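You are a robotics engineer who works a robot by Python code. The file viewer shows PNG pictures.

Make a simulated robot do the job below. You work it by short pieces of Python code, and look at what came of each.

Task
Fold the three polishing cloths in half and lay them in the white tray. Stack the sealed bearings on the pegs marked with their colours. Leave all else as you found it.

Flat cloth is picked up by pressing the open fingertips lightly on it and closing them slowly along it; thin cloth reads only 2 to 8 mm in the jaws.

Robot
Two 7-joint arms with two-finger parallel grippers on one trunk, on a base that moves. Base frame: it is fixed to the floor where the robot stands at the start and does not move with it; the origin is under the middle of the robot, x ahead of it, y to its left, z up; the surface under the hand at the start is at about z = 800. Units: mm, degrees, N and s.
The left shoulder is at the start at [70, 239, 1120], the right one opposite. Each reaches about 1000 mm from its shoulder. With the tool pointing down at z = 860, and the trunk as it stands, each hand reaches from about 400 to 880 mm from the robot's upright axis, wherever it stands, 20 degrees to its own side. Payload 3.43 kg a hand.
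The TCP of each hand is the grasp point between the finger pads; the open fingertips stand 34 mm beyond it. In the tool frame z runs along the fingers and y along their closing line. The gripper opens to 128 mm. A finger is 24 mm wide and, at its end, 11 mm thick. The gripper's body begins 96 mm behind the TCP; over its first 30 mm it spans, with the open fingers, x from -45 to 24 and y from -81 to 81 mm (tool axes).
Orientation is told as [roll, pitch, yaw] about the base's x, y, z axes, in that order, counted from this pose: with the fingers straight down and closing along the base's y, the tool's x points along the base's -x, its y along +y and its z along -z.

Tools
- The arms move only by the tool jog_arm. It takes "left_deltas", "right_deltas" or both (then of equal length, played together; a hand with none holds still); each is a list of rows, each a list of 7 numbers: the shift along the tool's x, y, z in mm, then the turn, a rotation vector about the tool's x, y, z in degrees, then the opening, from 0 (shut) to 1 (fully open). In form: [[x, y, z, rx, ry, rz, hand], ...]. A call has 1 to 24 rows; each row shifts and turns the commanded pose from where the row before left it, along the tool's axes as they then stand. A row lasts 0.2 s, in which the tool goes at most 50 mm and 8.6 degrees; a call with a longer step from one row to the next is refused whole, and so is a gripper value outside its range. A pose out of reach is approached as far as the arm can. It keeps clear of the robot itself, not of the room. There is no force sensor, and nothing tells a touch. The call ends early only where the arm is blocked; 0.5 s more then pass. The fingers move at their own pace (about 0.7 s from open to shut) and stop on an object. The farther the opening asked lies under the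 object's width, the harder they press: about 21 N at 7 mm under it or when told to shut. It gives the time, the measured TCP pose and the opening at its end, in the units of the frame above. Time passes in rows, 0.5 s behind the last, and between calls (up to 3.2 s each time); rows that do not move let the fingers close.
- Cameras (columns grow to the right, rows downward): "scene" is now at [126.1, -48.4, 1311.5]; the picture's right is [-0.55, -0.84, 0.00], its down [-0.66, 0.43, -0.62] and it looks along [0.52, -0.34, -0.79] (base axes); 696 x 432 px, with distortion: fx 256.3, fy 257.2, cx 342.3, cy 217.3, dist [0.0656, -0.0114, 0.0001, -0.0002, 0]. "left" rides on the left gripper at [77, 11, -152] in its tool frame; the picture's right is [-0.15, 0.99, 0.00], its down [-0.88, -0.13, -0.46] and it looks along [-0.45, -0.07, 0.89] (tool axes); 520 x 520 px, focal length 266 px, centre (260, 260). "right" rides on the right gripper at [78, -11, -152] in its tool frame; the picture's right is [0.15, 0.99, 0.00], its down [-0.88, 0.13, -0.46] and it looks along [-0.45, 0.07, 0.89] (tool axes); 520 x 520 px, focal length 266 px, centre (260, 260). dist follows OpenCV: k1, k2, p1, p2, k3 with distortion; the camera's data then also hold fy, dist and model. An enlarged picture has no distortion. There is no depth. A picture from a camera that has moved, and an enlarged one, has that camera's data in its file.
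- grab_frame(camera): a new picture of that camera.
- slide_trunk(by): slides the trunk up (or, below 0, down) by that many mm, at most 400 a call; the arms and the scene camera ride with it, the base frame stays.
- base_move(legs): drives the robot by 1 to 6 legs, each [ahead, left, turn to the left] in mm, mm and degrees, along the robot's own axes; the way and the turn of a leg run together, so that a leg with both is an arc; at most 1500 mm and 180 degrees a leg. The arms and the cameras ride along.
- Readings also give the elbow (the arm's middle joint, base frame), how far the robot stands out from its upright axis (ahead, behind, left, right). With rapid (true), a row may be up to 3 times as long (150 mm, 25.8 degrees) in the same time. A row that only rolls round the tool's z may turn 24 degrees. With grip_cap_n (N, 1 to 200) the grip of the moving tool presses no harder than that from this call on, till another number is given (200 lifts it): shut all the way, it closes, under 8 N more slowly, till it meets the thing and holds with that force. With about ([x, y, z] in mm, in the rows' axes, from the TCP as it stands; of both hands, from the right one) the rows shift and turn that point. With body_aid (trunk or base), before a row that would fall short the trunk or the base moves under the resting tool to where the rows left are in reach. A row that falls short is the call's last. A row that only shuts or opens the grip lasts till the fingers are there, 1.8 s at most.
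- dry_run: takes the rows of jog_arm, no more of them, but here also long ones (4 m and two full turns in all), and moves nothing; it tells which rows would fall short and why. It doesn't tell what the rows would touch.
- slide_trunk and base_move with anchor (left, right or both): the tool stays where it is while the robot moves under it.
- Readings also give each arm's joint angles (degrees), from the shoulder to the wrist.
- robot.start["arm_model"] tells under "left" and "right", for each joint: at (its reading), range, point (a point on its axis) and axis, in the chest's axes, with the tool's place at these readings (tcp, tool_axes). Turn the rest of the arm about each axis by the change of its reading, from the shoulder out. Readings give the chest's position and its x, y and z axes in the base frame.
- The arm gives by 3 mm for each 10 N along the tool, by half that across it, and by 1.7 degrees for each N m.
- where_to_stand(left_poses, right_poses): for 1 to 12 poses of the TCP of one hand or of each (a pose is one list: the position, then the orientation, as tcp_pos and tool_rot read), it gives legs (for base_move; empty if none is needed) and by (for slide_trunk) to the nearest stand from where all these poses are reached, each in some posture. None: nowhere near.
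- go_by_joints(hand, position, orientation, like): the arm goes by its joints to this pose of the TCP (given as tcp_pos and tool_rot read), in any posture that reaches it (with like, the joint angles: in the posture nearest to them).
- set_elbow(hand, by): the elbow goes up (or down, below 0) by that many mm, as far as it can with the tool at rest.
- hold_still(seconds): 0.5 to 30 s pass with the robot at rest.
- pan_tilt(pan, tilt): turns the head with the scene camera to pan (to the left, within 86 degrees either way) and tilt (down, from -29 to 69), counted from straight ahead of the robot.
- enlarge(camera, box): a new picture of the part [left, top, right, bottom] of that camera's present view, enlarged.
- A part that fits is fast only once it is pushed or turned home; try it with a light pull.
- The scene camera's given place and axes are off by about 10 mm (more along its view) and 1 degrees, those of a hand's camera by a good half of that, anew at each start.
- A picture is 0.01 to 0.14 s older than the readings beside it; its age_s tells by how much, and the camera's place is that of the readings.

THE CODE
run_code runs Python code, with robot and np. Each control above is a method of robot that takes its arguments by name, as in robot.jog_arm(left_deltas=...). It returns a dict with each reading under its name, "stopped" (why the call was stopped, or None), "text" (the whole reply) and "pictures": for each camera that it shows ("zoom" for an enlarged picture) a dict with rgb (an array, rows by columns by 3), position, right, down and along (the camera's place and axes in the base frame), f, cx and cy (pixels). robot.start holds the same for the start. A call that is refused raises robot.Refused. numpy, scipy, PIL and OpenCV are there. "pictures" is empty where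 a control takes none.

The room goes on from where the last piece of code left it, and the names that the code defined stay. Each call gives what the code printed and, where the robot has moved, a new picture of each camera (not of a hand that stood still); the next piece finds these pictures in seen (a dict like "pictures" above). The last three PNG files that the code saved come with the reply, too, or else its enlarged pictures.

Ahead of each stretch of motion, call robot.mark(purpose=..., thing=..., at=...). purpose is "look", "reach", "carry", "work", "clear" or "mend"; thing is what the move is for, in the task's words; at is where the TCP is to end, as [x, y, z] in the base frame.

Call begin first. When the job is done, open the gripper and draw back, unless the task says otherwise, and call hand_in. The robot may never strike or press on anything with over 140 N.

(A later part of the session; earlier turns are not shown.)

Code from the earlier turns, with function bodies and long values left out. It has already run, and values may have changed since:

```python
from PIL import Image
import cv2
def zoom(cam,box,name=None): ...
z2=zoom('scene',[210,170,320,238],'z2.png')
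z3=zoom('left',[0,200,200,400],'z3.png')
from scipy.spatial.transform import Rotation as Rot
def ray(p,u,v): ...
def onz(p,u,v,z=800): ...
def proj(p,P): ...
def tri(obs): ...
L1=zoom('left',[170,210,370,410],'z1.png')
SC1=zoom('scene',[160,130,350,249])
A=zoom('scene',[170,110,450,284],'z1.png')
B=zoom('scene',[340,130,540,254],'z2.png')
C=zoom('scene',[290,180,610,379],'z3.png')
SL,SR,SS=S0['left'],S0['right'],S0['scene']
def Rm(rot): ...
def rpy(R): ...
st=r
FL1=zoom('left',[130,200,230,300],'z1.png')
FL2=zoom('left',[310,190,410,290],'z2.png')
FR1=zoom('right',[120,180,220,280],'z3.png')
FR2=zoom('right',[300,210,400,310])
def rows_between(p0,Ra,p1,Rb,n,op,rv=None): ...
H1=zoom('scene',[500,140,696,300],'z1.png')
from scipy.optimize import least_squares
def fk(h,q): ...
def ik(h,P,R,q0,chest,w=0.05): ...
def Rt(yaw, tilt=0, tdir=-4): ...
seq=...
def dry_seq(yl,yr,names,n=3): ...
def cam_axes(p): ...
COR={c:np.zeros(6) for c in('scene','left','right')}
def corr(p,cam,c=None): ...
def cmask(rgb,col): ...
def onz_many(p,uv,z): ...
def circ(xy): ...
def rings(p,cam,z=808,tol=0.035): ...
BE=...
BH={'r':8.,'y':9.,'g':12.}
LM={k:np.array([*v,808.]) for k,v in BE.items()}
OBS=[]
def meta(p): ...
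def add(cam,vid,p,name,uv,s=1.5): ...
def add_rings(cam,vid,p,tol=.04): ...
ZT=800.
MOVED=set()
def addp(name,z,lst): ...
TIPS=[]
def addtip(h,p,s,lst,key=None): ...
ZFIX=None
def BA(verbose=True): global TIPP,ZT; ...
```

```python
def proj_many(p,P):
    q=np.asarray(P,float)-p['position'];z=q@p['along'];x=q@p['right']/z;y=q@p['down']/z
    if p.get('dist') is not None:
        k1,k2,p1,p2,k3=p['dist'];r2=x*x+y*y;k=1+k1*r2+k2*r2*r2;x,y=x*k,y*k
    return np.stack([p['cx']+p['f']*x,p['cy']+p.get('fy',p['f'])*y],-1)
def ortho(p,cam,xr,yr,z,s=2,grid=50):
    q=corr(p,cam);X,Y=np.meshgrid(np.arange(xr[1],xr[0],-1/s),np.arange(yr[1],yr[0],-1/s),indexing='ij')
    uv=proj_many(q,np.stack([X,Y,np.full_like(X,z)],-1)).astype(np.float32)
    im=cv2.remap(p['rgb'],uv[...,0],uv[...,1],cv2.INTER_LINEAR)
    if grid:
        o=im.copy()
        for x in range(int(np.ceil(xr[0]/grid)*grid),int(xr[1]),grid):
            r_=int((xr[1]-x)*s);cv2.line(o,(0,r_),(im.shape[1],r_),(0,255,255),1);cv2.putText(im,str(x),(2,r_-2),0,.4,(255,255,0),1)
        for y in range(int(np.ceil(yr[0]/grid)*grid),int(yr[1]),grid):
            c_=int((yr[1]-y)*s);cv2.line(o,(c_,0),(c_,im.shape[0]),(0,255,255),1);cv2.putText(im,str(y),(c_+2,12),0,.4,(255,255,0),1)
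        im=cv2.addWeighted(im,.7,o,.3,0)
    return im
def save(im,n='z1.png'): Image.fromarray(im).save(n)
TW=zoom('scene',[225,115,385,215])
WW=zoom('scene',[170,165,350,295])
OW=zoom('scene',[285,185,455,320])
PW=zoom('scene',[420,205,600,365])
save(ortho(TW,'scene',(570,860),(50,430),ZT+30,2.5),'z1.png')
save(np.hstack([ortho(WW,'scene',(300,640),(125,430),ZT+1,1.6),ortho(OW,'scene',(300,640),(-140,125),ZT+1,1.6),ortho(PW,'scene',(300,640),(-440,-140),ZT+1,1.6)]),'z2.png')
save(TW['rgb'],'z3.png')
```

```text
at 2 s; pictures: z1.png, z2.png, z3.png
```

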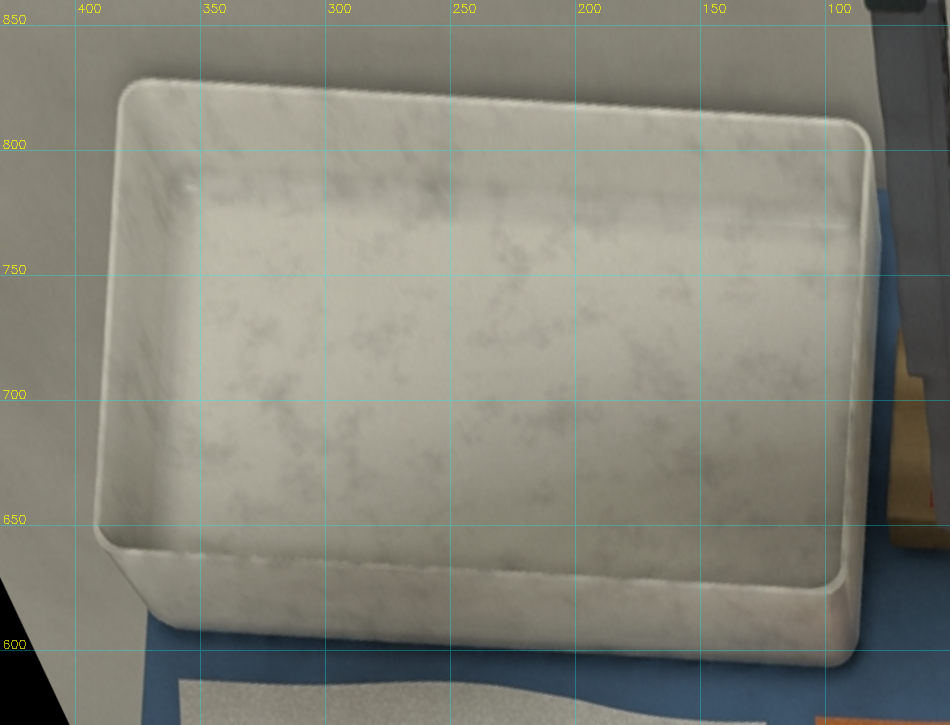

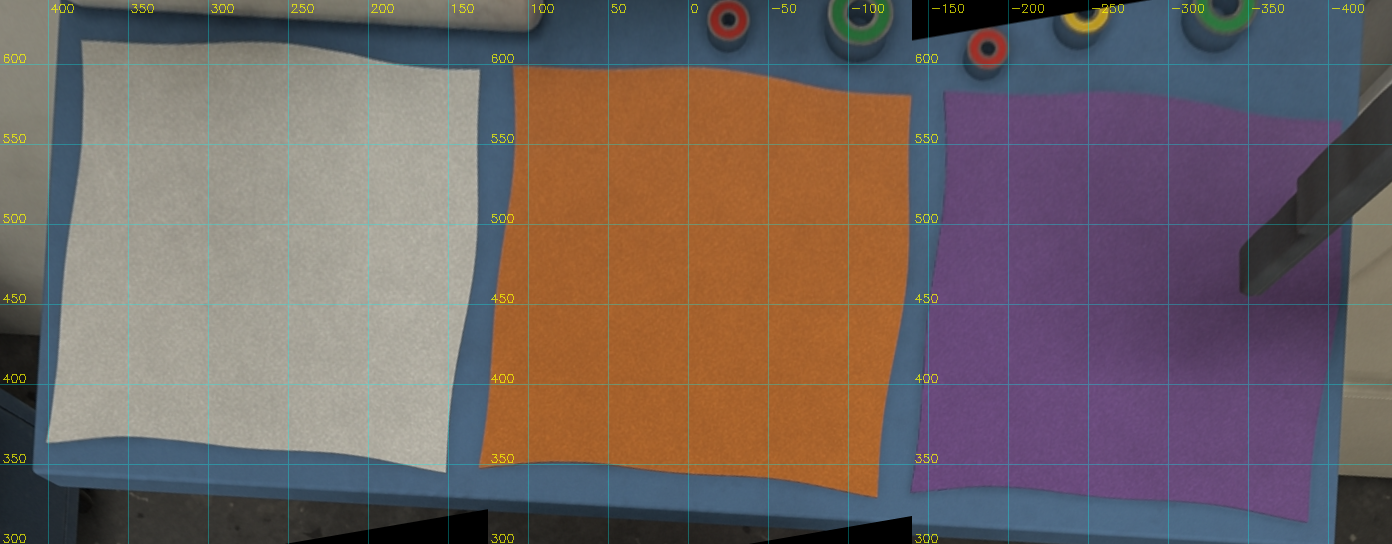

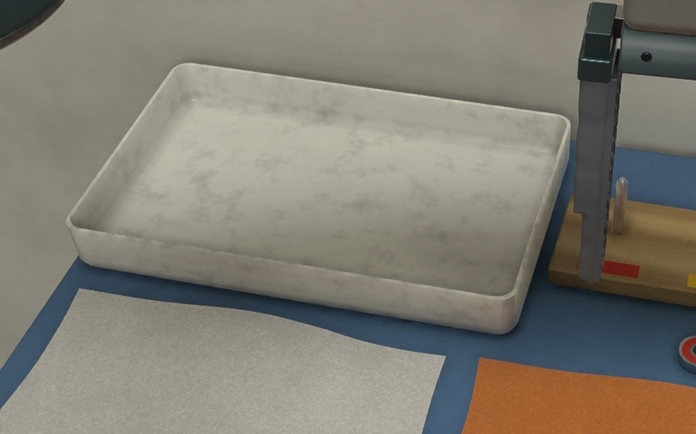

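```python
from scipy.ndimage import uniform_filter1d
CMD={h:(np.array(st[h+'_tcp_pos']),Rm(st[h+'_tool_rot']),128.) for h in('left','right')}
def plan(W,v=40,w=8,blend=1.5,start=None):
    # W: hand -> list of (pos,R,opening mm); v,w per segment or scalar (per row)
    start=start or CMD;hs=list(W);n=len(W[hs[0]])
    v=np.broadcast_to(v,n);w=np.broadcast_to(w,n);pts={}
    for h in hs:
        L=[start[h]]
        for p,R,o in W[h]: L.append((L[-1][0] if p is None else np.array(p,float),L[-1][1] if R is None else R,L[-1][2] if o is None else o))
        pts[h]=L
    dur=[max(max(np.linalg.norm(pts[h][i+1][0]-pts[h][i][0])/v[i],np.degrees(Rot.from_matrix(pts[h][i][1].T@pts[h][i+1][1]).magnitude())/w[i],abs(pts[h][i+1][2]-pts[h][i][2])/30,.2) for h in hs) for i in range(n)]
    T=np.r_[0,np.cumsum(dur)];dt=.02;t=np.arange(-blend,T[-1]+blend+dt,dt);tc=np.clip(t,0,T[-1])
    N=int(np.ceil(T[-1]+blend-1e-6));ts=np.linspace(-blend/2,T[-1]+blend/2,N+1)[1:];out={}
    from scipy.spatial.transform import Slerp
    for h in hs:
        L=pts[h];P=np.stack([np.interp(tc,T,[l[0][k] for l in L]) for k in range(3)]+[np.interp(tc,T,[l[2] for l in L])],1)
        Q=Slerp(T,Rot.from_matrix(np.array([l[1] for l in L])))(tc).as_quat()
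        for i in range(1,len(Q)):
            if Q[i]@Q[i-1]<0: Q[i]=-Q[i]
        X=np.c_[P,Q]
        if blend>0: X=uniform_filter1d(X,max(1,int(blend/dt)),axis=0,mode='nearest')
        X=np.stack([np.interp(ts,t,X[:,k]) for k in range(8)],1)
        out[h]=[(x[:3],Rot.from_quat(x[4:]).as_matrix(),x[3]) for x in X];out[h][-1]=L[-1]
    return out
def torows(path,start):
    p,R,o=start;rows=[]
    for q,S,o2 in path:
        if abs(o2-o)>=3.2 or abs(o2-path[-1][2])<1e-6: o=o2
        if 0<abs(o-path[-1][2])<3.2 and o2!=start[2]: o=path[-1][2]
        rows.append([*map(float,R.T@(q-p)),*map(float,Rot.from_matrix(R.T@S).as_rotvec(degrees=True)),float(np.clip(o/128,0,1))]);p,R=q,S
    return rows
def report(r,hs):
    if r['stopped']: print('STOPPED',r['stopped'],r['text'])
    for h in hs:
        p=np.array(r[h+'_tcp_pos']);e=Rot.from_matrix(Rm(r[h+'_tool_rot'])@CMD[h][1].T).as_rotvec(degrees=True)
        print(h,p,'err',p-CMD[h][0],e,'w',r[h+'_width'],'q',r[h+'_joint angles'],'elb',r[h+'_elbow'])
def play(path,quiet=False,**kw):
    global st
    hs=list(path);rows={h:torows(path[h],CMD[h]) for h in hs};n=len(rows[hs[0]])
    k=int(np.ceil(n/24));m=int(np.ceil(n/k))
    for a in range(0,n,m):
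        r=robot.jog_arm(**{h+'_deltas':rows[h][a:a+m] for h in hs},**kw);st=r
        for h in hs: CMD[h]=path[h][min(a+m,n)-1]
        if r['stopped']: break
    if not quiet or r['stopped']: print(n,'rows, t',r['clock']);report(r,hs)
    return r
def dry(path):
    rows={h:torows(path[h],CMD[h]) for h in path};n=len(next(iter(rows.values())))
    if n>24:
        k=int(np.ceil(n/24));rows={h:torows(path[h][(n-1)%k::k],CMD[h]) for h in path}
    return robot.dry_run(**{h+'_deltas':rows[h] for h in rows})['text']
def go(W,v=40,w=8,blend=1.5,quiet=False,**kw): return play(plan(W,v,w,blend),quiet,**kw)
def pinch_pts(c,hd,half=100):
    u=np.array([-np.sin(np.radians(hd)),np.cos(np.radians(hd))]);c=np.array(c,float)
    return c+half*u,c-half*u
PL,PR=pinch_pts([465,-4.5],-4.3);print(PL,PR)
a=1/3
robot.mark(purpose='reach',thing='orange polishing cloth',at=[*map(float,PL),833.])
W={'left':[(CMD['left'][0]*(1-a)+a*np.r_[PL,950],Rt(90),100)],'right':[(CMD['right'][0]*(1-a)+a*np.r_[PR,950],Rt(-31),100)]}
try: go(W,w=20)
except robot.Refused as e:
    print('refused',e);go(W,w=8.4)
```

```text
[472.5  95.2] [ 457.5 -104.2]
refused row 2 steps farther than a row can; nothing moved
13 rows, t 5.7
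left [535.   13.8 951.8] err [-1.6  1.5  1.3] [-0.1  0.   0. ] w 100.0 q [93.2, 19.0, -83.4, 106.3, -85.1, 96.3, -2.3] elb [485.0, 348.0, 1150.0]
right [ 415.2 -261.7  950.1] err [-1.5  1.3  0.7] [-0.1 -0.  -0. ] w 100.0 q [83.2, 56.1, -68.2, 137.8, -80.7, 103.7, -67.0] elb [333.0, -578.0, 1104.0]
at 6 s; pictures: scene, right, left
```

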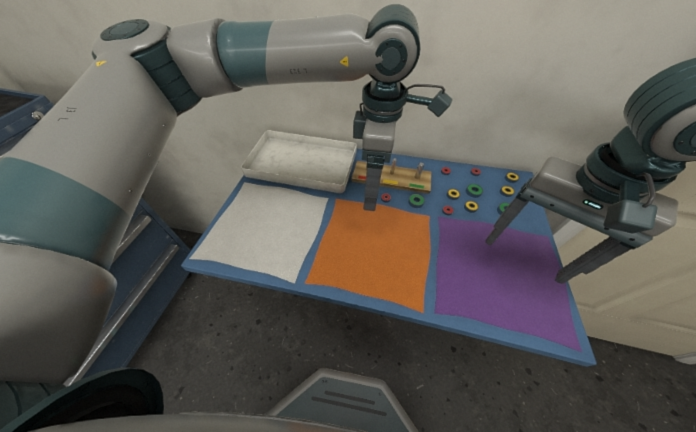

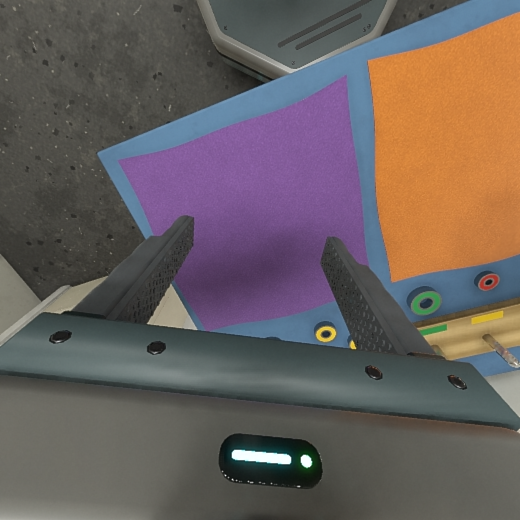

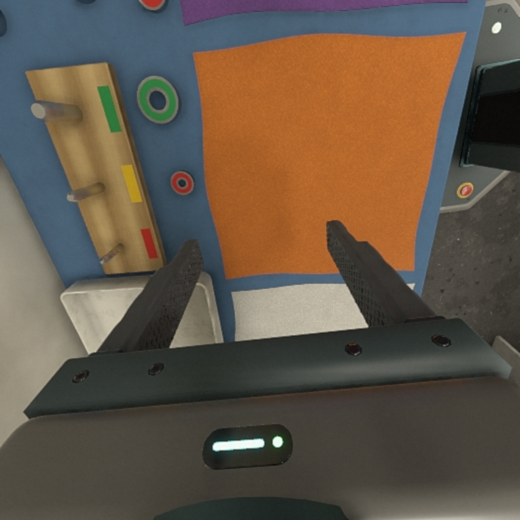

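```python
print(st['text'])
sA=st
LA=seen['left'];RA=seen['right']
LA1=zoom('left',[0,40,260,300]);LA2=zoom('left',[260,20,520,300]);LA3=zoom('left',[20,160,240,380])
RA1=zoom('right',[320,200,520,400]);RA2=zoom('right',[300,20,420,140]);RA3=zoom('right',[80,120,220,260])
SA1=zoom('scene',[345,140,535,250])
print(add_rings('left','l1',LA1),add_rings('right','r1',RA1),add_rings('scene','s2',SA1))
save(np.hstack([LA1['rgb'],LA3['rgb']]),'z1.png');save(np.hstack([RA1['rgb'],RA2['rgb'],RA3['rgb']]),'z2.png');save(SA1['rgb'],'z3.png')
print(LA2['rgb'].shape)
```

```text
clock: 5.7
left_tcp_pos: [535.0, 13.8, 951.8]
left_tool_rot: [0.0, 0.1, 90.0]
left_width: 100.0
left_joint angles: [93.2, 19.0, -83.4, 106.3, -85.1, 96.3, -2.3]
left_elbow: [485.0, 348.0, 1150.0]
right_tcp_pos: [415.2, -261.7, 950.1]
right_tool_rot: [-0.1, -0.1, -31.0]
right_width: 100.0
right_joint angles: [83.2, 56.1, -68.2, 137.8, -80.7, 103.7, -67.0]
right_elbow: [333.0, -578.0, 1104.0]
left joints allow a turn about the tool's z of: [170.0, -170.0]
right joints allow a turn about the tool's z of: [240.0, -100.0]
trunk travel left (down, up): [-600.0, 340.0]
robot x, y, heading: [-2.9, -0.1, -0.0]
stands out: [600.0, 300.0, 410.0, 660.0]
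chest position: [4.5, -1.2, 1122.6]
chest axes: [[1.0, 0.0, -0.004], [0.0, 1.0, 0.0011], [0.004, -0.0011, 1.0]]
head pan, tilt: [10.1, 52.0]
['r1', 'g1'] ['r1', 'g1'] ['r2', 'r1', 'r4', 'r3', 'y1', 'y2', 'y3', 'y4', 'g1', 'g3']
(520, 520, 3)
at 6 s; pictures: z1.png, z2.png, z3.png
```

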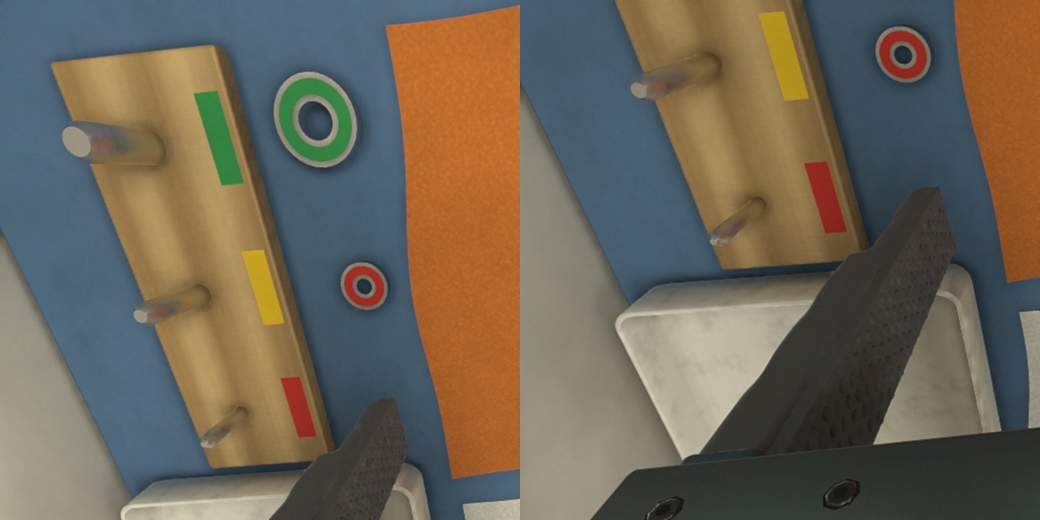

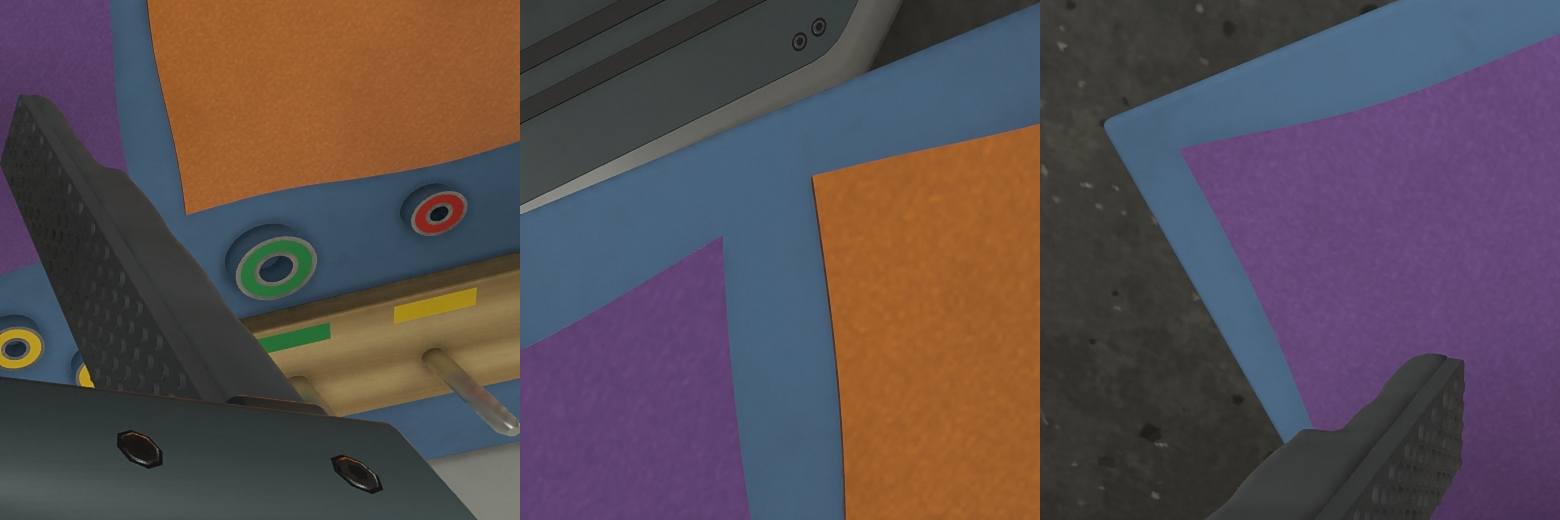

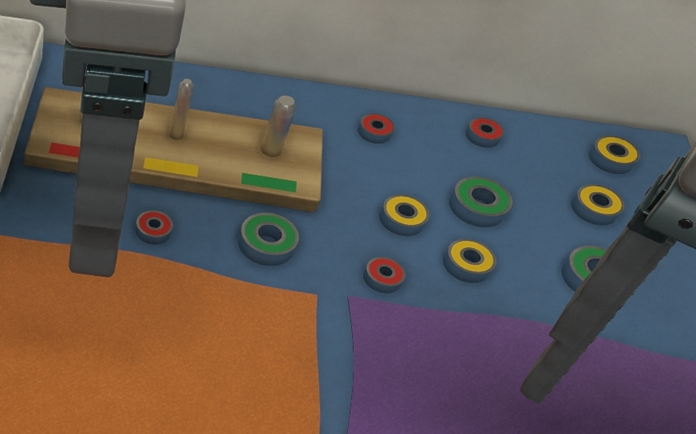

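```python
LA4=zoom('left',[20,80,100,160]);LA5=zoom('left',[50,155,130,235]);LA6=zoom('left',[75,215,155,295])
SA2=zoom('scene',[380,150,435,184])
LA7=zoom('left',[420,0,500,80]);LA8=zoom('left',[360,230,440,310])
save(np.hstack([LA4['rgb'],LA5['rgb'],LA6['rgb']]),'z1.png');save(SA2['rgb'],'z2.png');save(np.hstack([LA7['rgb'],LA8['rgb']]),'z3.png')
```

```text
at 6 s; pictures: z1.png, z2.png, z3.png
```

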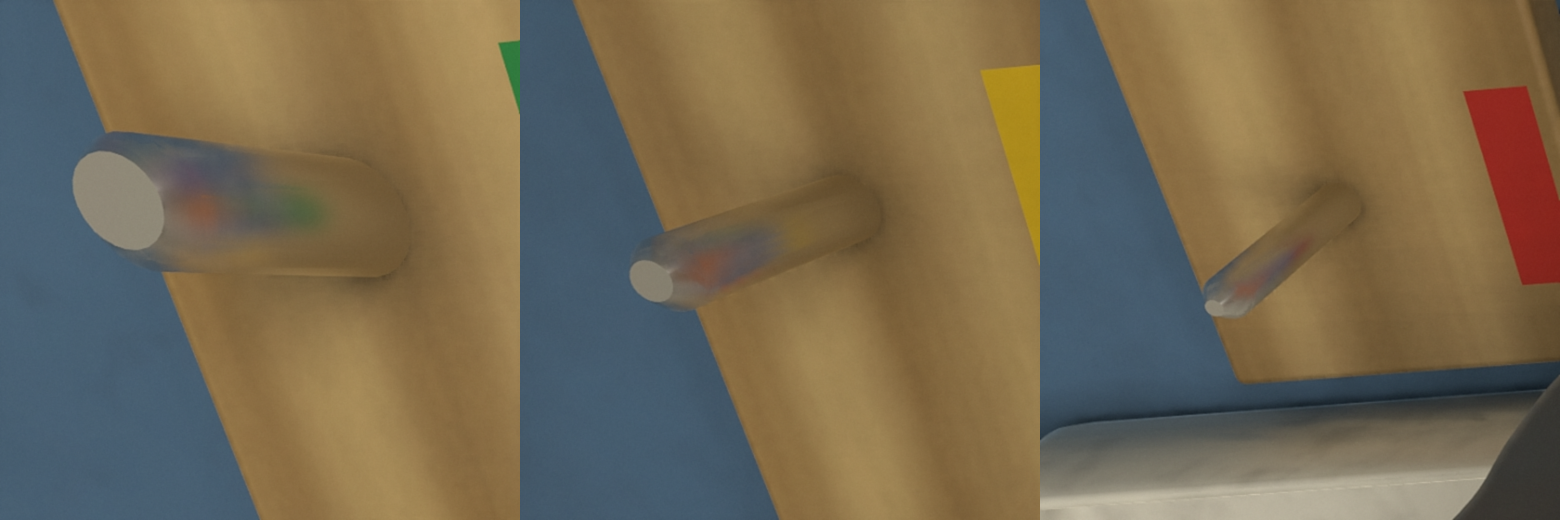

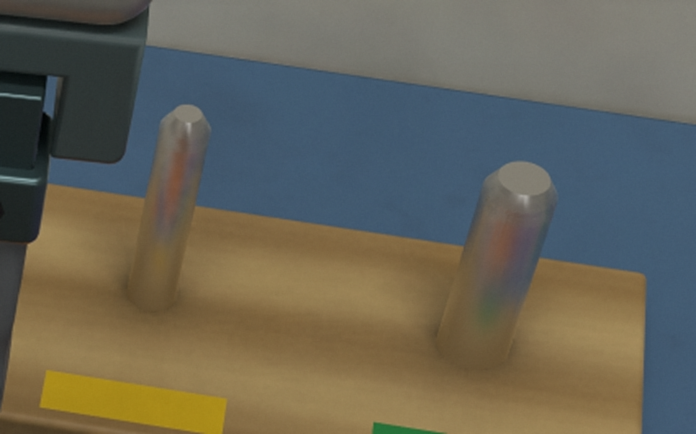

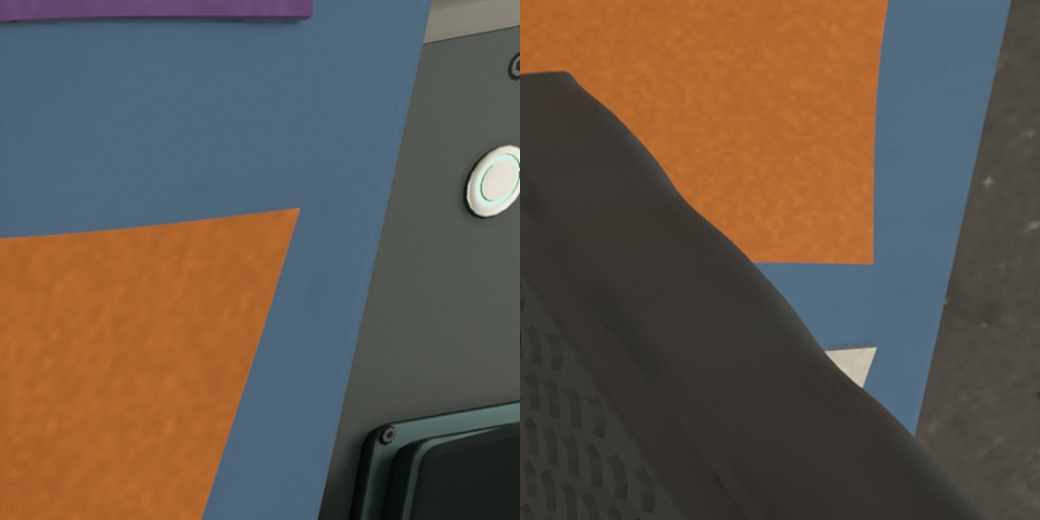

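```python
addp('peg_g',860,[('left','l1',LA4,(118.5,200.5),1.5),('scene','s2',SA2,(523,179),1.5),('left','l0',L1,(115.5,328),1)])
addp('peg_y',860,[('left','l1',LA5,(131,281),1.5),('scene','s2',SA2,(188,113),1.5),('left','l0',L1,(267,326),1.2)])
addp('peg_r',860,[('left','l1',LA6,(174,308),1.5),('left','l0',L1,(420,304),1.5),('scene','s1',B,(106,92),1.5)])
addp('c_o_nr',0,[('left','l1',LA7,(300,208),2),('right','r1',RA2,(293,176),1.5)])
addp('c_p_nl',0,[('left','l1',LA7,(312,15),3),('right','r1',RA2,(203,236),1.5)])
addp('c_p_nr',0,[('right','r1',RA3,(140,149),1.5)])
addp('c_o_fr',0,[('right','r1',RA1,(186,215),1.2),('left','l1',LA1,(386.5,25),1.2),('scene','s2',SA1,(317,294.5),1.2)])
addp('c_o_fl',0,[('left','l1',LA1,(452,479),1.2)])
addp('c_w_fr',0,[('left','l1',LA1,(463,503),1.2)])
addp('c_o_nl',800,[('left','l1',LA8,(353,264),2),('scene','s1',C,(38,227),1.5)])
addp('c_w_nr',800,[('left','l1',LA8,(357,347),2),('scene','s1',A,(306,430),1.5)])
BA()
for k,v in LM.items(): print(k,v)
W={'left':[(CMD['left'][0]*.5+.5*np.r_[PL,900],Rt(178),75),(np.r_[PL,880],Rt(-94.3),52)],'right':[(CMD['right'][0]*.55+.45*np.r_[PR,900],Rt(-60),75),(np.r_[PR,880],Rt(-94.3),52)]}
pth=plan(W,w=8.4);print(len(pth['left']),dry(pth))
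```

```text
cost 17.7 n 285 ZT 797.9 +- 1.7 {'r': np.float64(8.1), 'y': np.float64(9.6), 'g': np.float64(11.7)} [11.6  0.1 34.1]
scene [0.58, -3.76, -7.3, 0.15, 0.36, 0.25] [1.5, 1.93, 1.68, 0.16, 0.13, 0.12]
left [-1.42, -2.84, -8.21, 0.28, -0.32, -0.41] [0.59, 0.7, 1.47, 0.16, 0.13, 0.13]
right [1.8, 1.34, -1.13, 0.61, -0.05, -0.44] [0.78, 1.11, 1.52, 0.29, 0.18, 0.14]
outliers []
r1 [622.4 -26.  806. ]
r2 [ 604.7 -186.3  806. ]
r3 [ 757.5 -191.8  806. ]
r4 [ 767.2 -275.6  806. ]
y1 [ 627.4 -246.1  807.5]
y2 [ 664.7 -204.8  807.5]
y3 [ 699.6 -346.3  807.5]
y4 [ 757.3 -370.1  807.5]
g1 [ 623.2 -106.8  809.7]
g2 [ 629.6 -330.8  809.7]
g3 [ 687.1 -261.1  809.7]
c_o_fr [ 581.3 -140.9  798.8]
c_p_fl [ 584.3 -161.5  798.5]
c_o_fl [600.1 108.4 798.9]
c_w_fr [597.1 129.5 798.9]
c_p_nl [ 332.9 -139.9  799.2]
c_p_nr [ 314.2 -387.4  798.9]
c_p_fr [ 565.5 -408.2  799.1]
c_o_nr [ 329.9 -119.1  798.6]
c_table_nr [ 298.8 -405.   798.9]
peg_g [ 707.4 -107.6  859.7]
peg_y [711.4 -35.9 864.3]
peg_r [716.3  36.2 855.3]
c_o_nl [348.5 129.7 799.1]
c_w_nr [345.4 150.3 799.1]
23 every row is in reach
at 6 s; pictures: scene
```

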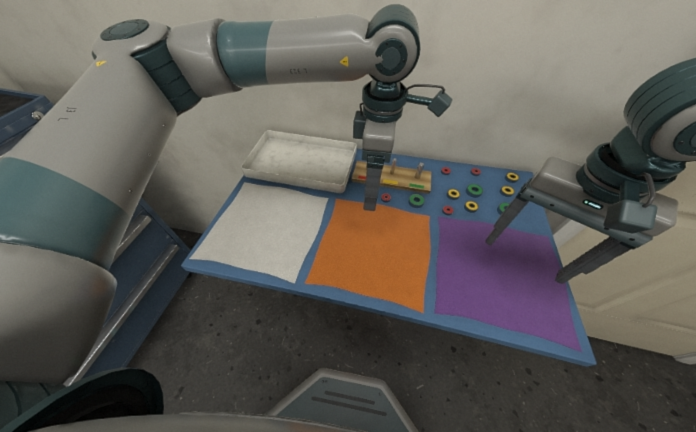

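```python
play(pth);print(st['text'])
```

```text
23 rows, t 12.5
left [471.3  95.9 880.5] err [-1.2  0.7  0.5] [-0.1 -0.1  0. ] w 52.0 q [125.8, 17.2, -135.2, 124.6, -74.2, 46.2, 172.8] elb [421.0, 344.0, 1345.0]
right [ 456.7 -102.4  880.6] err [-0.8  1.8  0.6] [-0.1  0.2 -0.1] w 52.0 q [83.1, 31.8, -82.0, 127.2, -92.1, 97.1, 9.3] elb [449.0, -438.0, 1079.0]
clock: 12.5
left_tcp_pos: [471.3, 95.9, 880.5]
left_tool_rot: [0.1, -0.1, -94.3]
left_width: 52.0
left_joint angles: [125.8, 17.2, -135.2, 124.6, -74.2, 46.2, 172.8]
left_elbow: [421.0, 344.0, 1345.0]
right_tcp_pos: [456.7, -102.4, 880.6]
right_tool_rot: [-0.2, -0.1, -94.4]
right_width: 52.0
right_joint angles: [83.1, 31.8, -82.0, 127.2, -92.1, 97.1, 9.3]
right_elbow: [449.0, -438.0, 1079.0]
left joints allow a turn about the tool's z of: [350.0, -10.0]
right joints allow a turn about the tool's z of: [160.0, -180.0]
trunk travel left (down, up): [-600.0, 340.0]
robot x, y, heading: [-2.9, -0.1, -0.0]
stands out: [540.0, 300.0, 420.0, 510.0]
chest position: [4.6, -0.4, 1119.8]
chest axes: [[1.0, 0.0, -0.0041], [0.0, 1.0, 0.0003], [0.0041, -0.0003, 1.0]]
head pan, tilt: [10.1, 52.0]
at 13 s; pictures: scene, right, left
```

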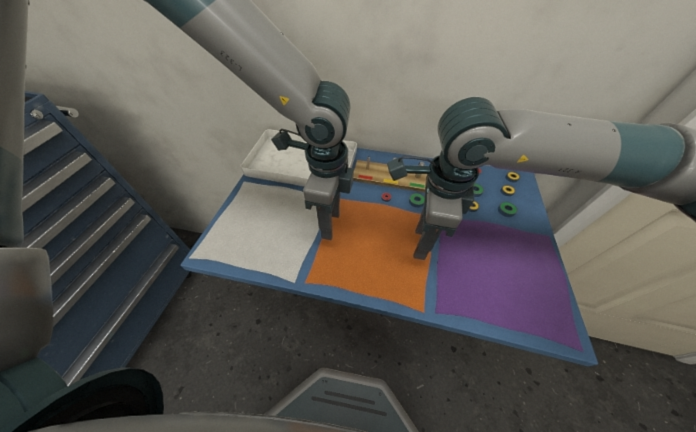

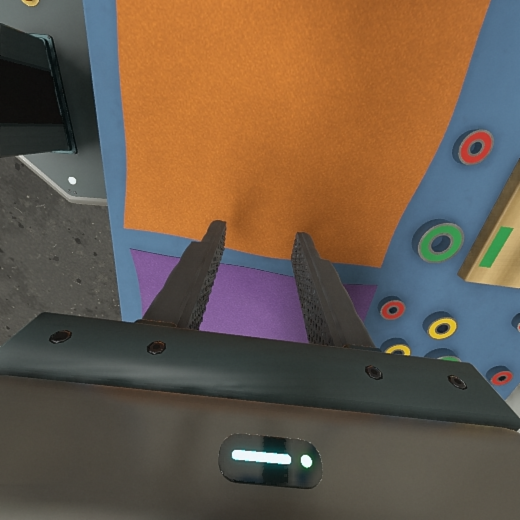

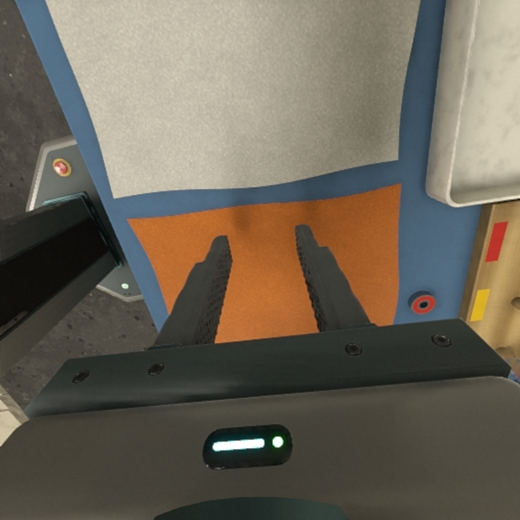

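```python
sB=st
LB1=zoom('left',[90,160,170,240]);LB2=zoom('left',[360,130,440,210]);LB3=zoom('left',[390,200,520,330]);LB4=zoom('left',[195,195,325,325])
RB1=zoom('right',[95,200,175,280]);RB2=zoom('right',[340,225,420,305]);RB3=zoom('right',[360,240,520,400]);RB4=zoom('right',[390,110,520,280]);RB5=zoom('right',[195,195,325,325])
print(add_rings('left','l2',LB3),add_rings('right','r2',RB3),add_rings('right','r2',RB4))
save(np.hstack([LB1['rgb'],LB2['rgb'],LB4['rgb']]),'z1.png');save(np.hstack([RB1['rgb'],RB2['rgb'],RB5['rgb']]),'z2.png')
```

```text
['r1'] ['r4', 'r2', 'y2'] ['r1', 'g1']
at 13 s; pictures: z1.png, z2.png
```

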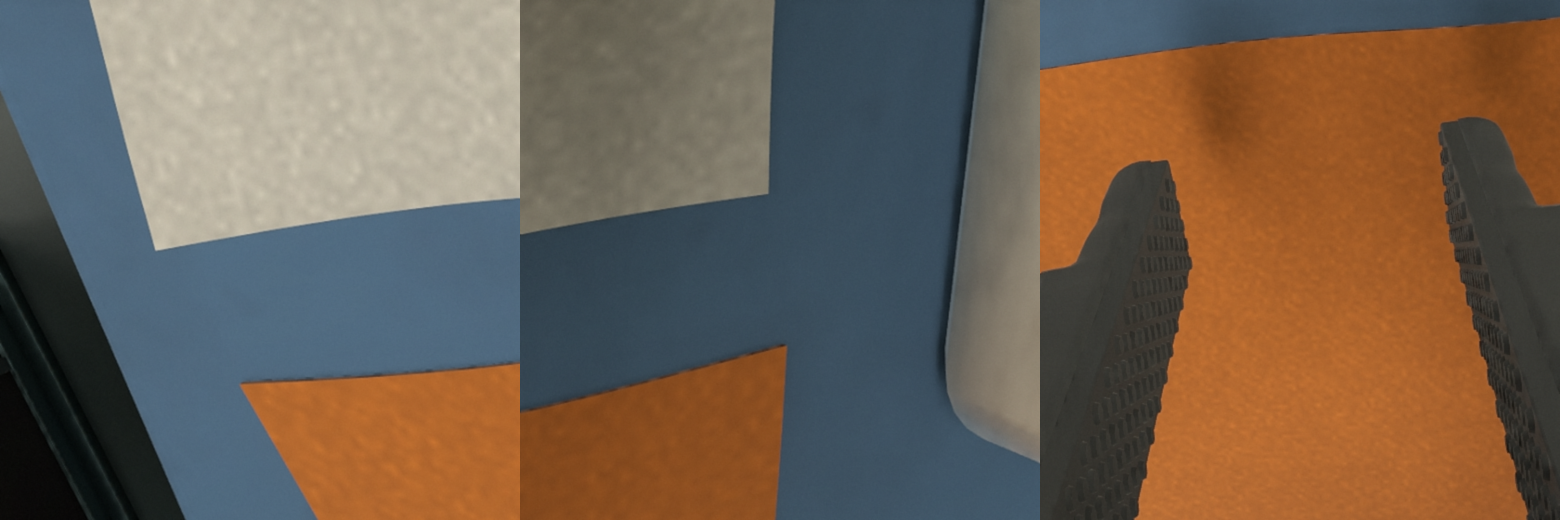

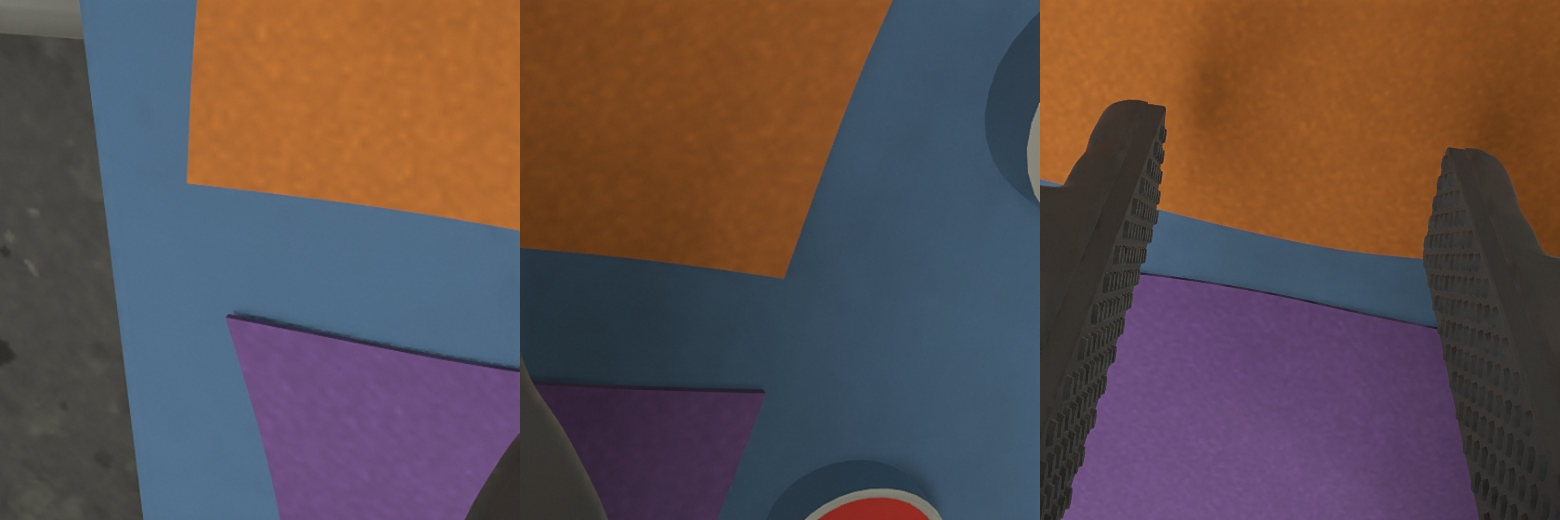

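```python
addp('c_w_nr',0,[('left','l2',LB1,(156,251),2)]);addp('c_o_nl',0,[('left','l2',LB1,(241,384),2)])
addp('c_w_fr',0,[('left','l2',LB2,(249,194),2)]);addp('c_o_fl',0,[('left','l2',LB2,(267,346),2)])
addp('c_o_nr',0,[('right','r2',RB1,(187,183),2)]);addp('c_p_nl',0,[('right','r2',RB1,(226,317),2)])
addp('c_o_fr',0,[('right','r2',RB2,(264,279),2)]);addp('c_p_fl',0,[('right','r2',RB2,(245,393),2)])
addtip('left',LB4,st,[(1,-1,(128,161)),(1,1,(401,124)),(-1,-1,(151,264))]);addtip('right',RB5,st,[(1,-1,(125,107)),(1,1,(408,149)),(-1,1,(384,258))])
BA()
for k,v in LM.items(): print(k,v)
```

```text
cost 38.1 n 337 ZT 799.2 +- 1.2 {'r': np.float64(7.9), 'y': np.float64(9.6), 'g': np.float64(11.7)} [11.7  0.8 34.1]
scene [0.01, -3.88, -9.6, 0.19, 0.43, 0.25] [1.38, 1.75, 1.47, 0.15, 0.12, 0.11]
left [-1.61, -2.33, -10.16, 0.24, -0.31, -0.42] [0.46, 0.63, 1.13, 0.13, 0.1, 0.11]
right [1.62, 0.63, -3.42, 0.5, -0.14, -0.48] [0.58, 0.7, 1.13, 0.16, 0.13, 0.11]
outliers []
r1 [622.4 -26.2 807.1]
r2 [ 604.7 -186.9  807.1]
r3 [ 758.  -192.6  807.1]
r4 [ 767.8 -276.7  807.1]
y1 [ 627.4 -246.8  808.9]
y2 [ 664.5 -205.5  808.9]
y3 [ 699.8 -347.3  808.9]
y4 [ 757.6 -371.2  808.9]
g1 [ 623.1 -107.1  810.9]
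g2 [ 629.6 -331.7  810.9]
g3 [ 687.3 -261.9  810.9]
c_o_fr [ 581.2 -141.3  800.2]
c_p_fl [ 584.2 -162.   799.9]
c_o_fl [599.9 108.4 800.1]
c_w_fr [596.8 129.2 800.6]
c_p_nl [ 332.2 -140.3  800.4]
c_p_nr [ 313.3 -388.3  800.2]
c_p_fr [ 565.4 -409.2  800.4]
c_o_nr [ 329.2 -119.5  799.8]
c_table_nr [ 297.9 -405.9  800.2]
peg_g [ 707.5 -108.   861.1]
peg_y [711.6 -36.2 865.6]
peg_r [716.6  36.2 856.5]
c_o_nl [347.8 130.1 800.3]
c_w_nr [344.7 150.7 800.3]
at 13 s; pictures: none, as the robot has not moved
```

```python
def sync(*hs):
    for h in hs: CMD[h]=(np.array(st[h+'_tcp_pos']),Rm(st[h+'_tool_rot']),CMD[h][2])
sync('left','right')
Rp=Rt(-94.3)
PL,PR=pinch_pts([465,-5],-4.3)
go({'left':[(np.r_[PL,840],Rp,52),(np.r_[PL,832.5],Rp,52)],'right':[(np.r_[PR,840],Rp,52),(np.r_[PR,832.5],Rp,52)]},v=[20,4],blend=1)
```

```text
5 rows, t 13.8
left [472.2  94.4 835.9] err [-0.3 -0.3  3.4] [-0.1  0.  -0. ] w 52.0 q [126.9, 7.6, -146.7, 123.7, -74.0, 31.7, 173.1] elb [428.0, 279.0, 1355.0]
right [ 457.3 -104.9  835.8] err [-0.2 -0.2  3.3] [ 0.1 -0.2 -0.1] w 51.9 q [78.9, 32.4, -85.0, 126.9, -98.6, 94.8, 8.1] elb [443.0, -442.0, 1050.0]
at 14 s; pictures: scene, right, left
```

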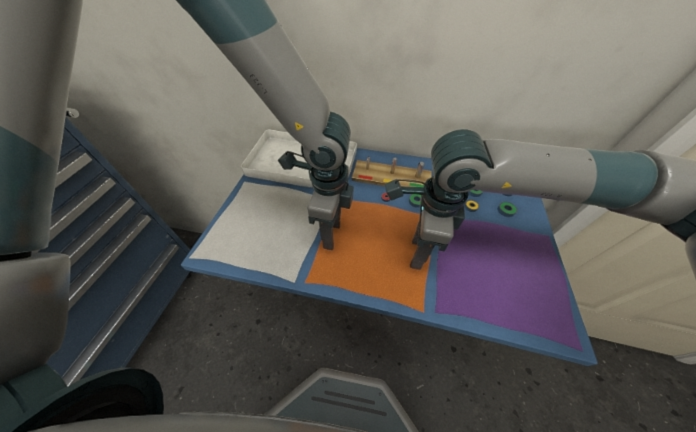

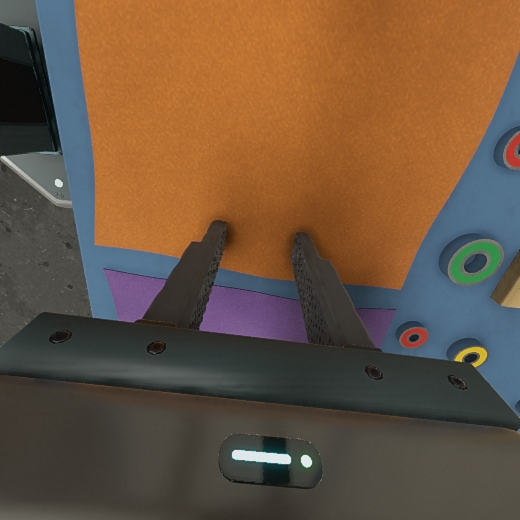

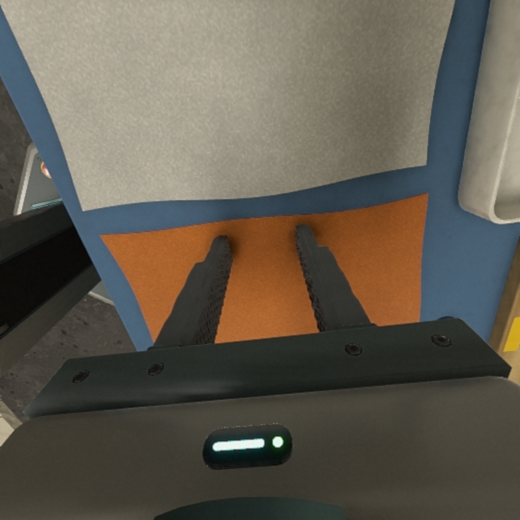

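```python
def grip(hs,widths,**kw):
    path={h:[(CMD[h][0],CMD[h][1],float(w)) for w in widths] for h in hs}
    return play(path,**kw)
robot.mark(purpose='work',thing='orange polishing cloth',at=[*map(float,PL),836.])
grip(['left','right'],list(np.linspace(52,0,12)[1:])+[0])
a=zoom('left',[170,170,370,370]);b=zoom('right',[170,170,370,370]);save(np.hstack([a['rgb'],b['rgb']]),'z1.png')
```

```text
12 rows, t 22.0
left [472.7  94.8 835.9] err [0.2 0.1 3.4] [ 0.1 -0.2  0.2] w 5.2 q [127.0, 7.5, -146.8, 123.7, -74.2, 31.7, 173.5] elb [428.0, 278.0, 1355.0]
right [ 457.6 -104.8  835.7] err [ 0.1 -0.1  3.2] [ 0.2 -0.  -0.2] w 4.6 q [78.8, 32.5, -84.9, 126.7, -98.4, 94.7, 7.9] elb [442.1, -442.0, 1050.0]
at 22 s; pictures: scene, right, left, z1.png
```

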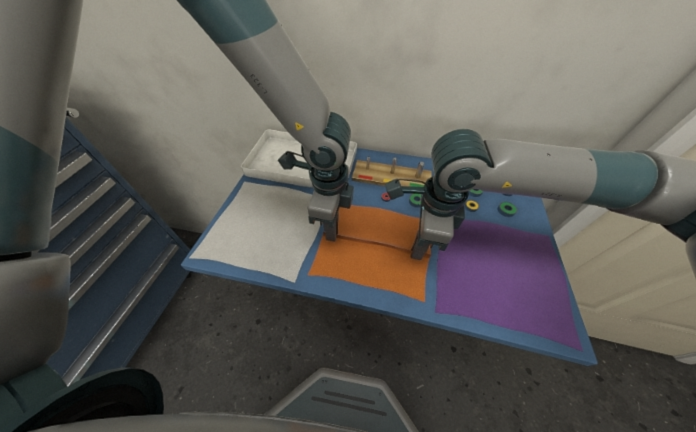

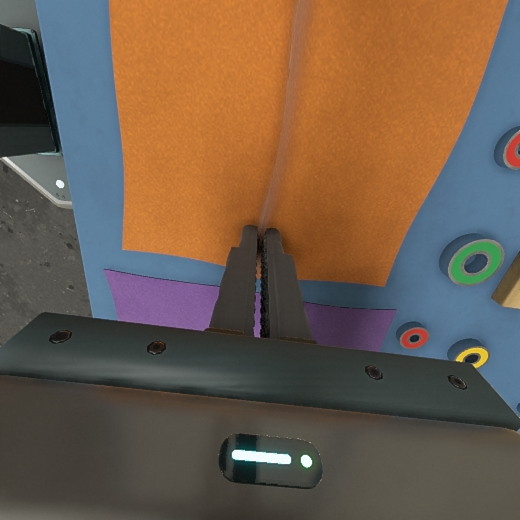

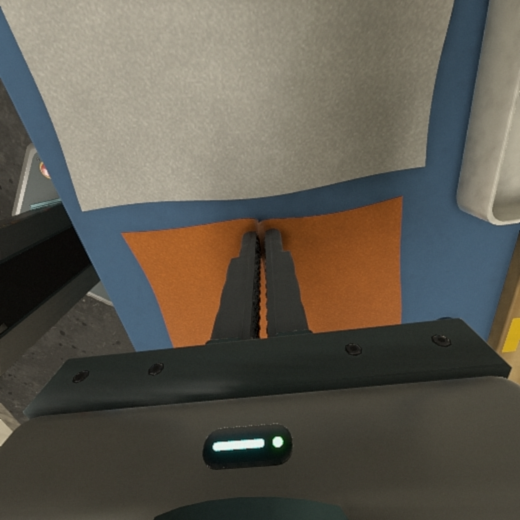

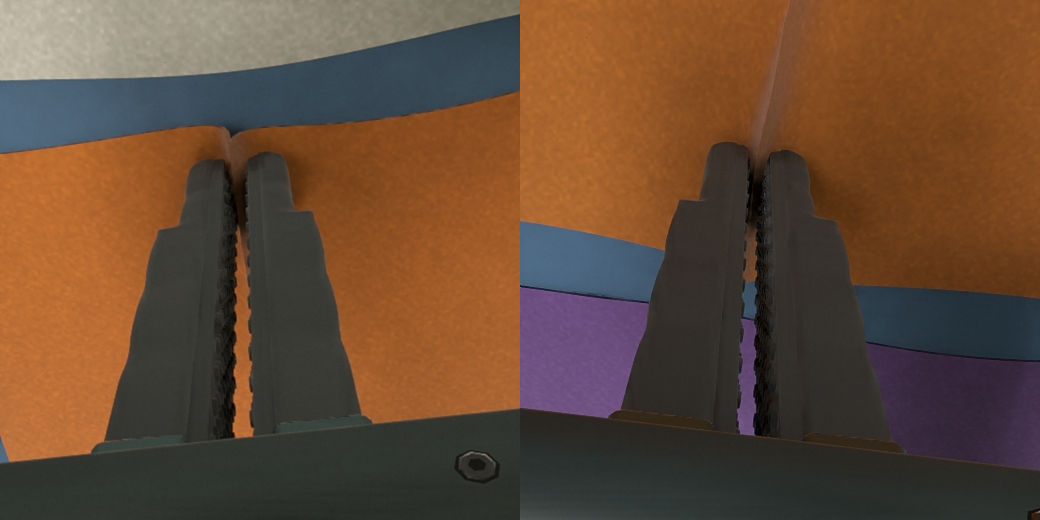

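```python
robot.mark(purpose='work',thing='orange polishing cloth',at=[*map(float,PL),990.])
W={'left':[(np.r_[PL,860],Rp,0),(np.r_[PL,990],Rp,0)],'right':[(np.r_[PR,860],Rp,0),(np.r_[PR,990],Rp,0)]}
pth=plan(W,v=[10,16],blend=2)
play(pth)
a=zoom('scene',[270,110,480,300]);save(a['rgb'],'z1.png')
```

```text
13 rows, t 25.1
left [471.7  94.7 989.7] err [-0.8 -0.  -0.3] [ 0.1 -0.   0.1] w 2.5 q [139.9, 17.8, -134.0, 121.9, -53.4, 51.5, 157.6] elb [355.0, 348.0, 1422.0]
right [ 456.9 -104.9  989.6] err [-0.6 -0.2 -0.4] [-0.1 -0.1  0.3] w 2.4 q [96.3, 31.6, -78.4, 124.9, -77.2, 99.2, 8.9] elb [449.0, -437.0, 1168.0]
at 25 s; pictures: scene, right, left, z1.png
```

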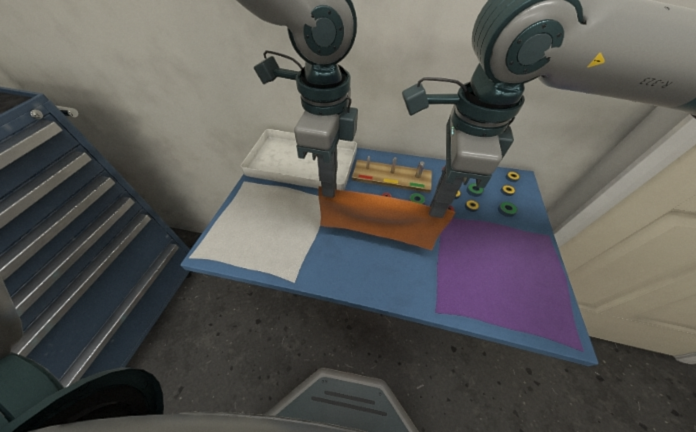

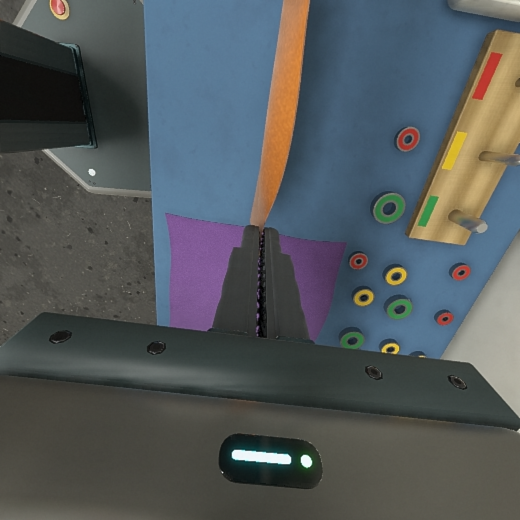

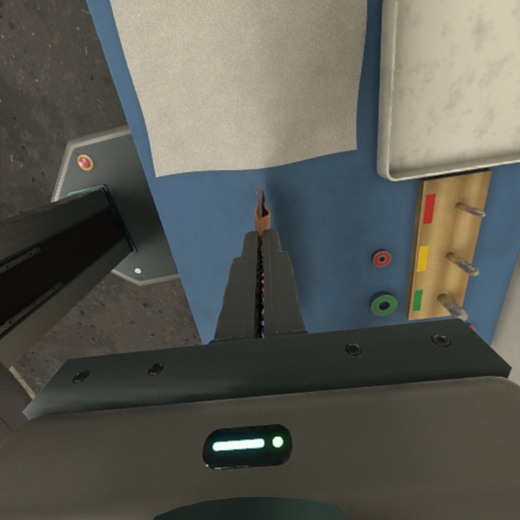

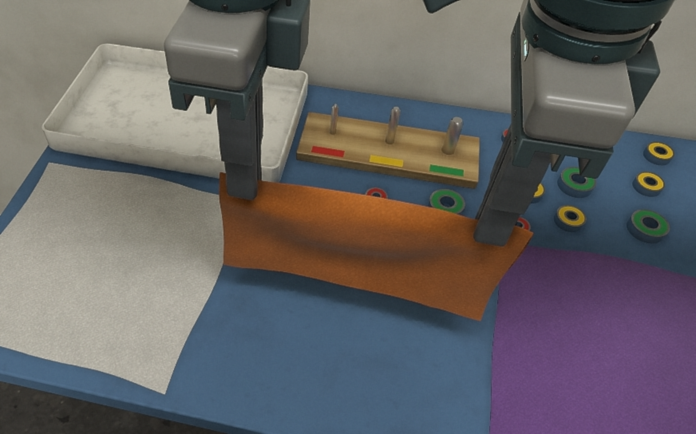

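```python
def onplane(p,cam,u,v,P0,n):
    o,d=ray(corr(p,cam),u,v);return o+d*((np.array(P0)-o)@n)/(d@n)
nx=np.array([np.cos(np.radians(-4.3)),np.sin(np.radians(-4.3)),0])
for q in[(220,174),(224,264),(350,288),(482,320),(532,232),(370,197)]: print(q,onplane(a,'scene',*q,[*PL,0],nx))
LC=seen['left'];RC=seen['right']
LC1=zoom('left',[350,170,520,340]);LC2=zoom('left',[220,170,310,260]);RC1=zoom('right',[330,190,520,380]);RC2=zoom('right',[370,90,520,240]);LC3=zoom('left',[330,0,520,190])
SC2=zoom('scene',[345,140,535,250]);SC3=zoom('scene',[355,150,435,200])
print(add_rings('left','l3',LC1),add_rings('right','r3',RC1),add_rings('right','r3',RC2),add_rings('scene','s3',SC2))
LC4=zoom('left',[440,190,520,270]);RC3=zoom('right',[440,150,520,240])
save(np.hstack([LC2['rgb'],LC3['rgb']]),'z1.png');save(np.hstack([LC4['rgb'],RC3['rgb']]),'z2.png');save(SC3['rgb'],'z3.png')
```

```text
(220, 174) [474.2 116.7 965.4]
(224, 264) [474.5 122.  836. ]
(350, 288) [464.9  -5.8 839. ]
(482, 320) [ 455.3 -133.4  830.7]
(532, 232) [ 455.2 -135.1  963.9]
(370, 197) [464.7  -8.3 970.3]
['r1', 'g1'] ['r4', 'r3', 'r2', 'y1', 'y2', 'g2', 'g3', 'g1'] ['r1', 'g1'] ['y1', 'y3', 'y4', 'g2']
at 26 s; pictures: z1.png, z2.png, z3.png
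```

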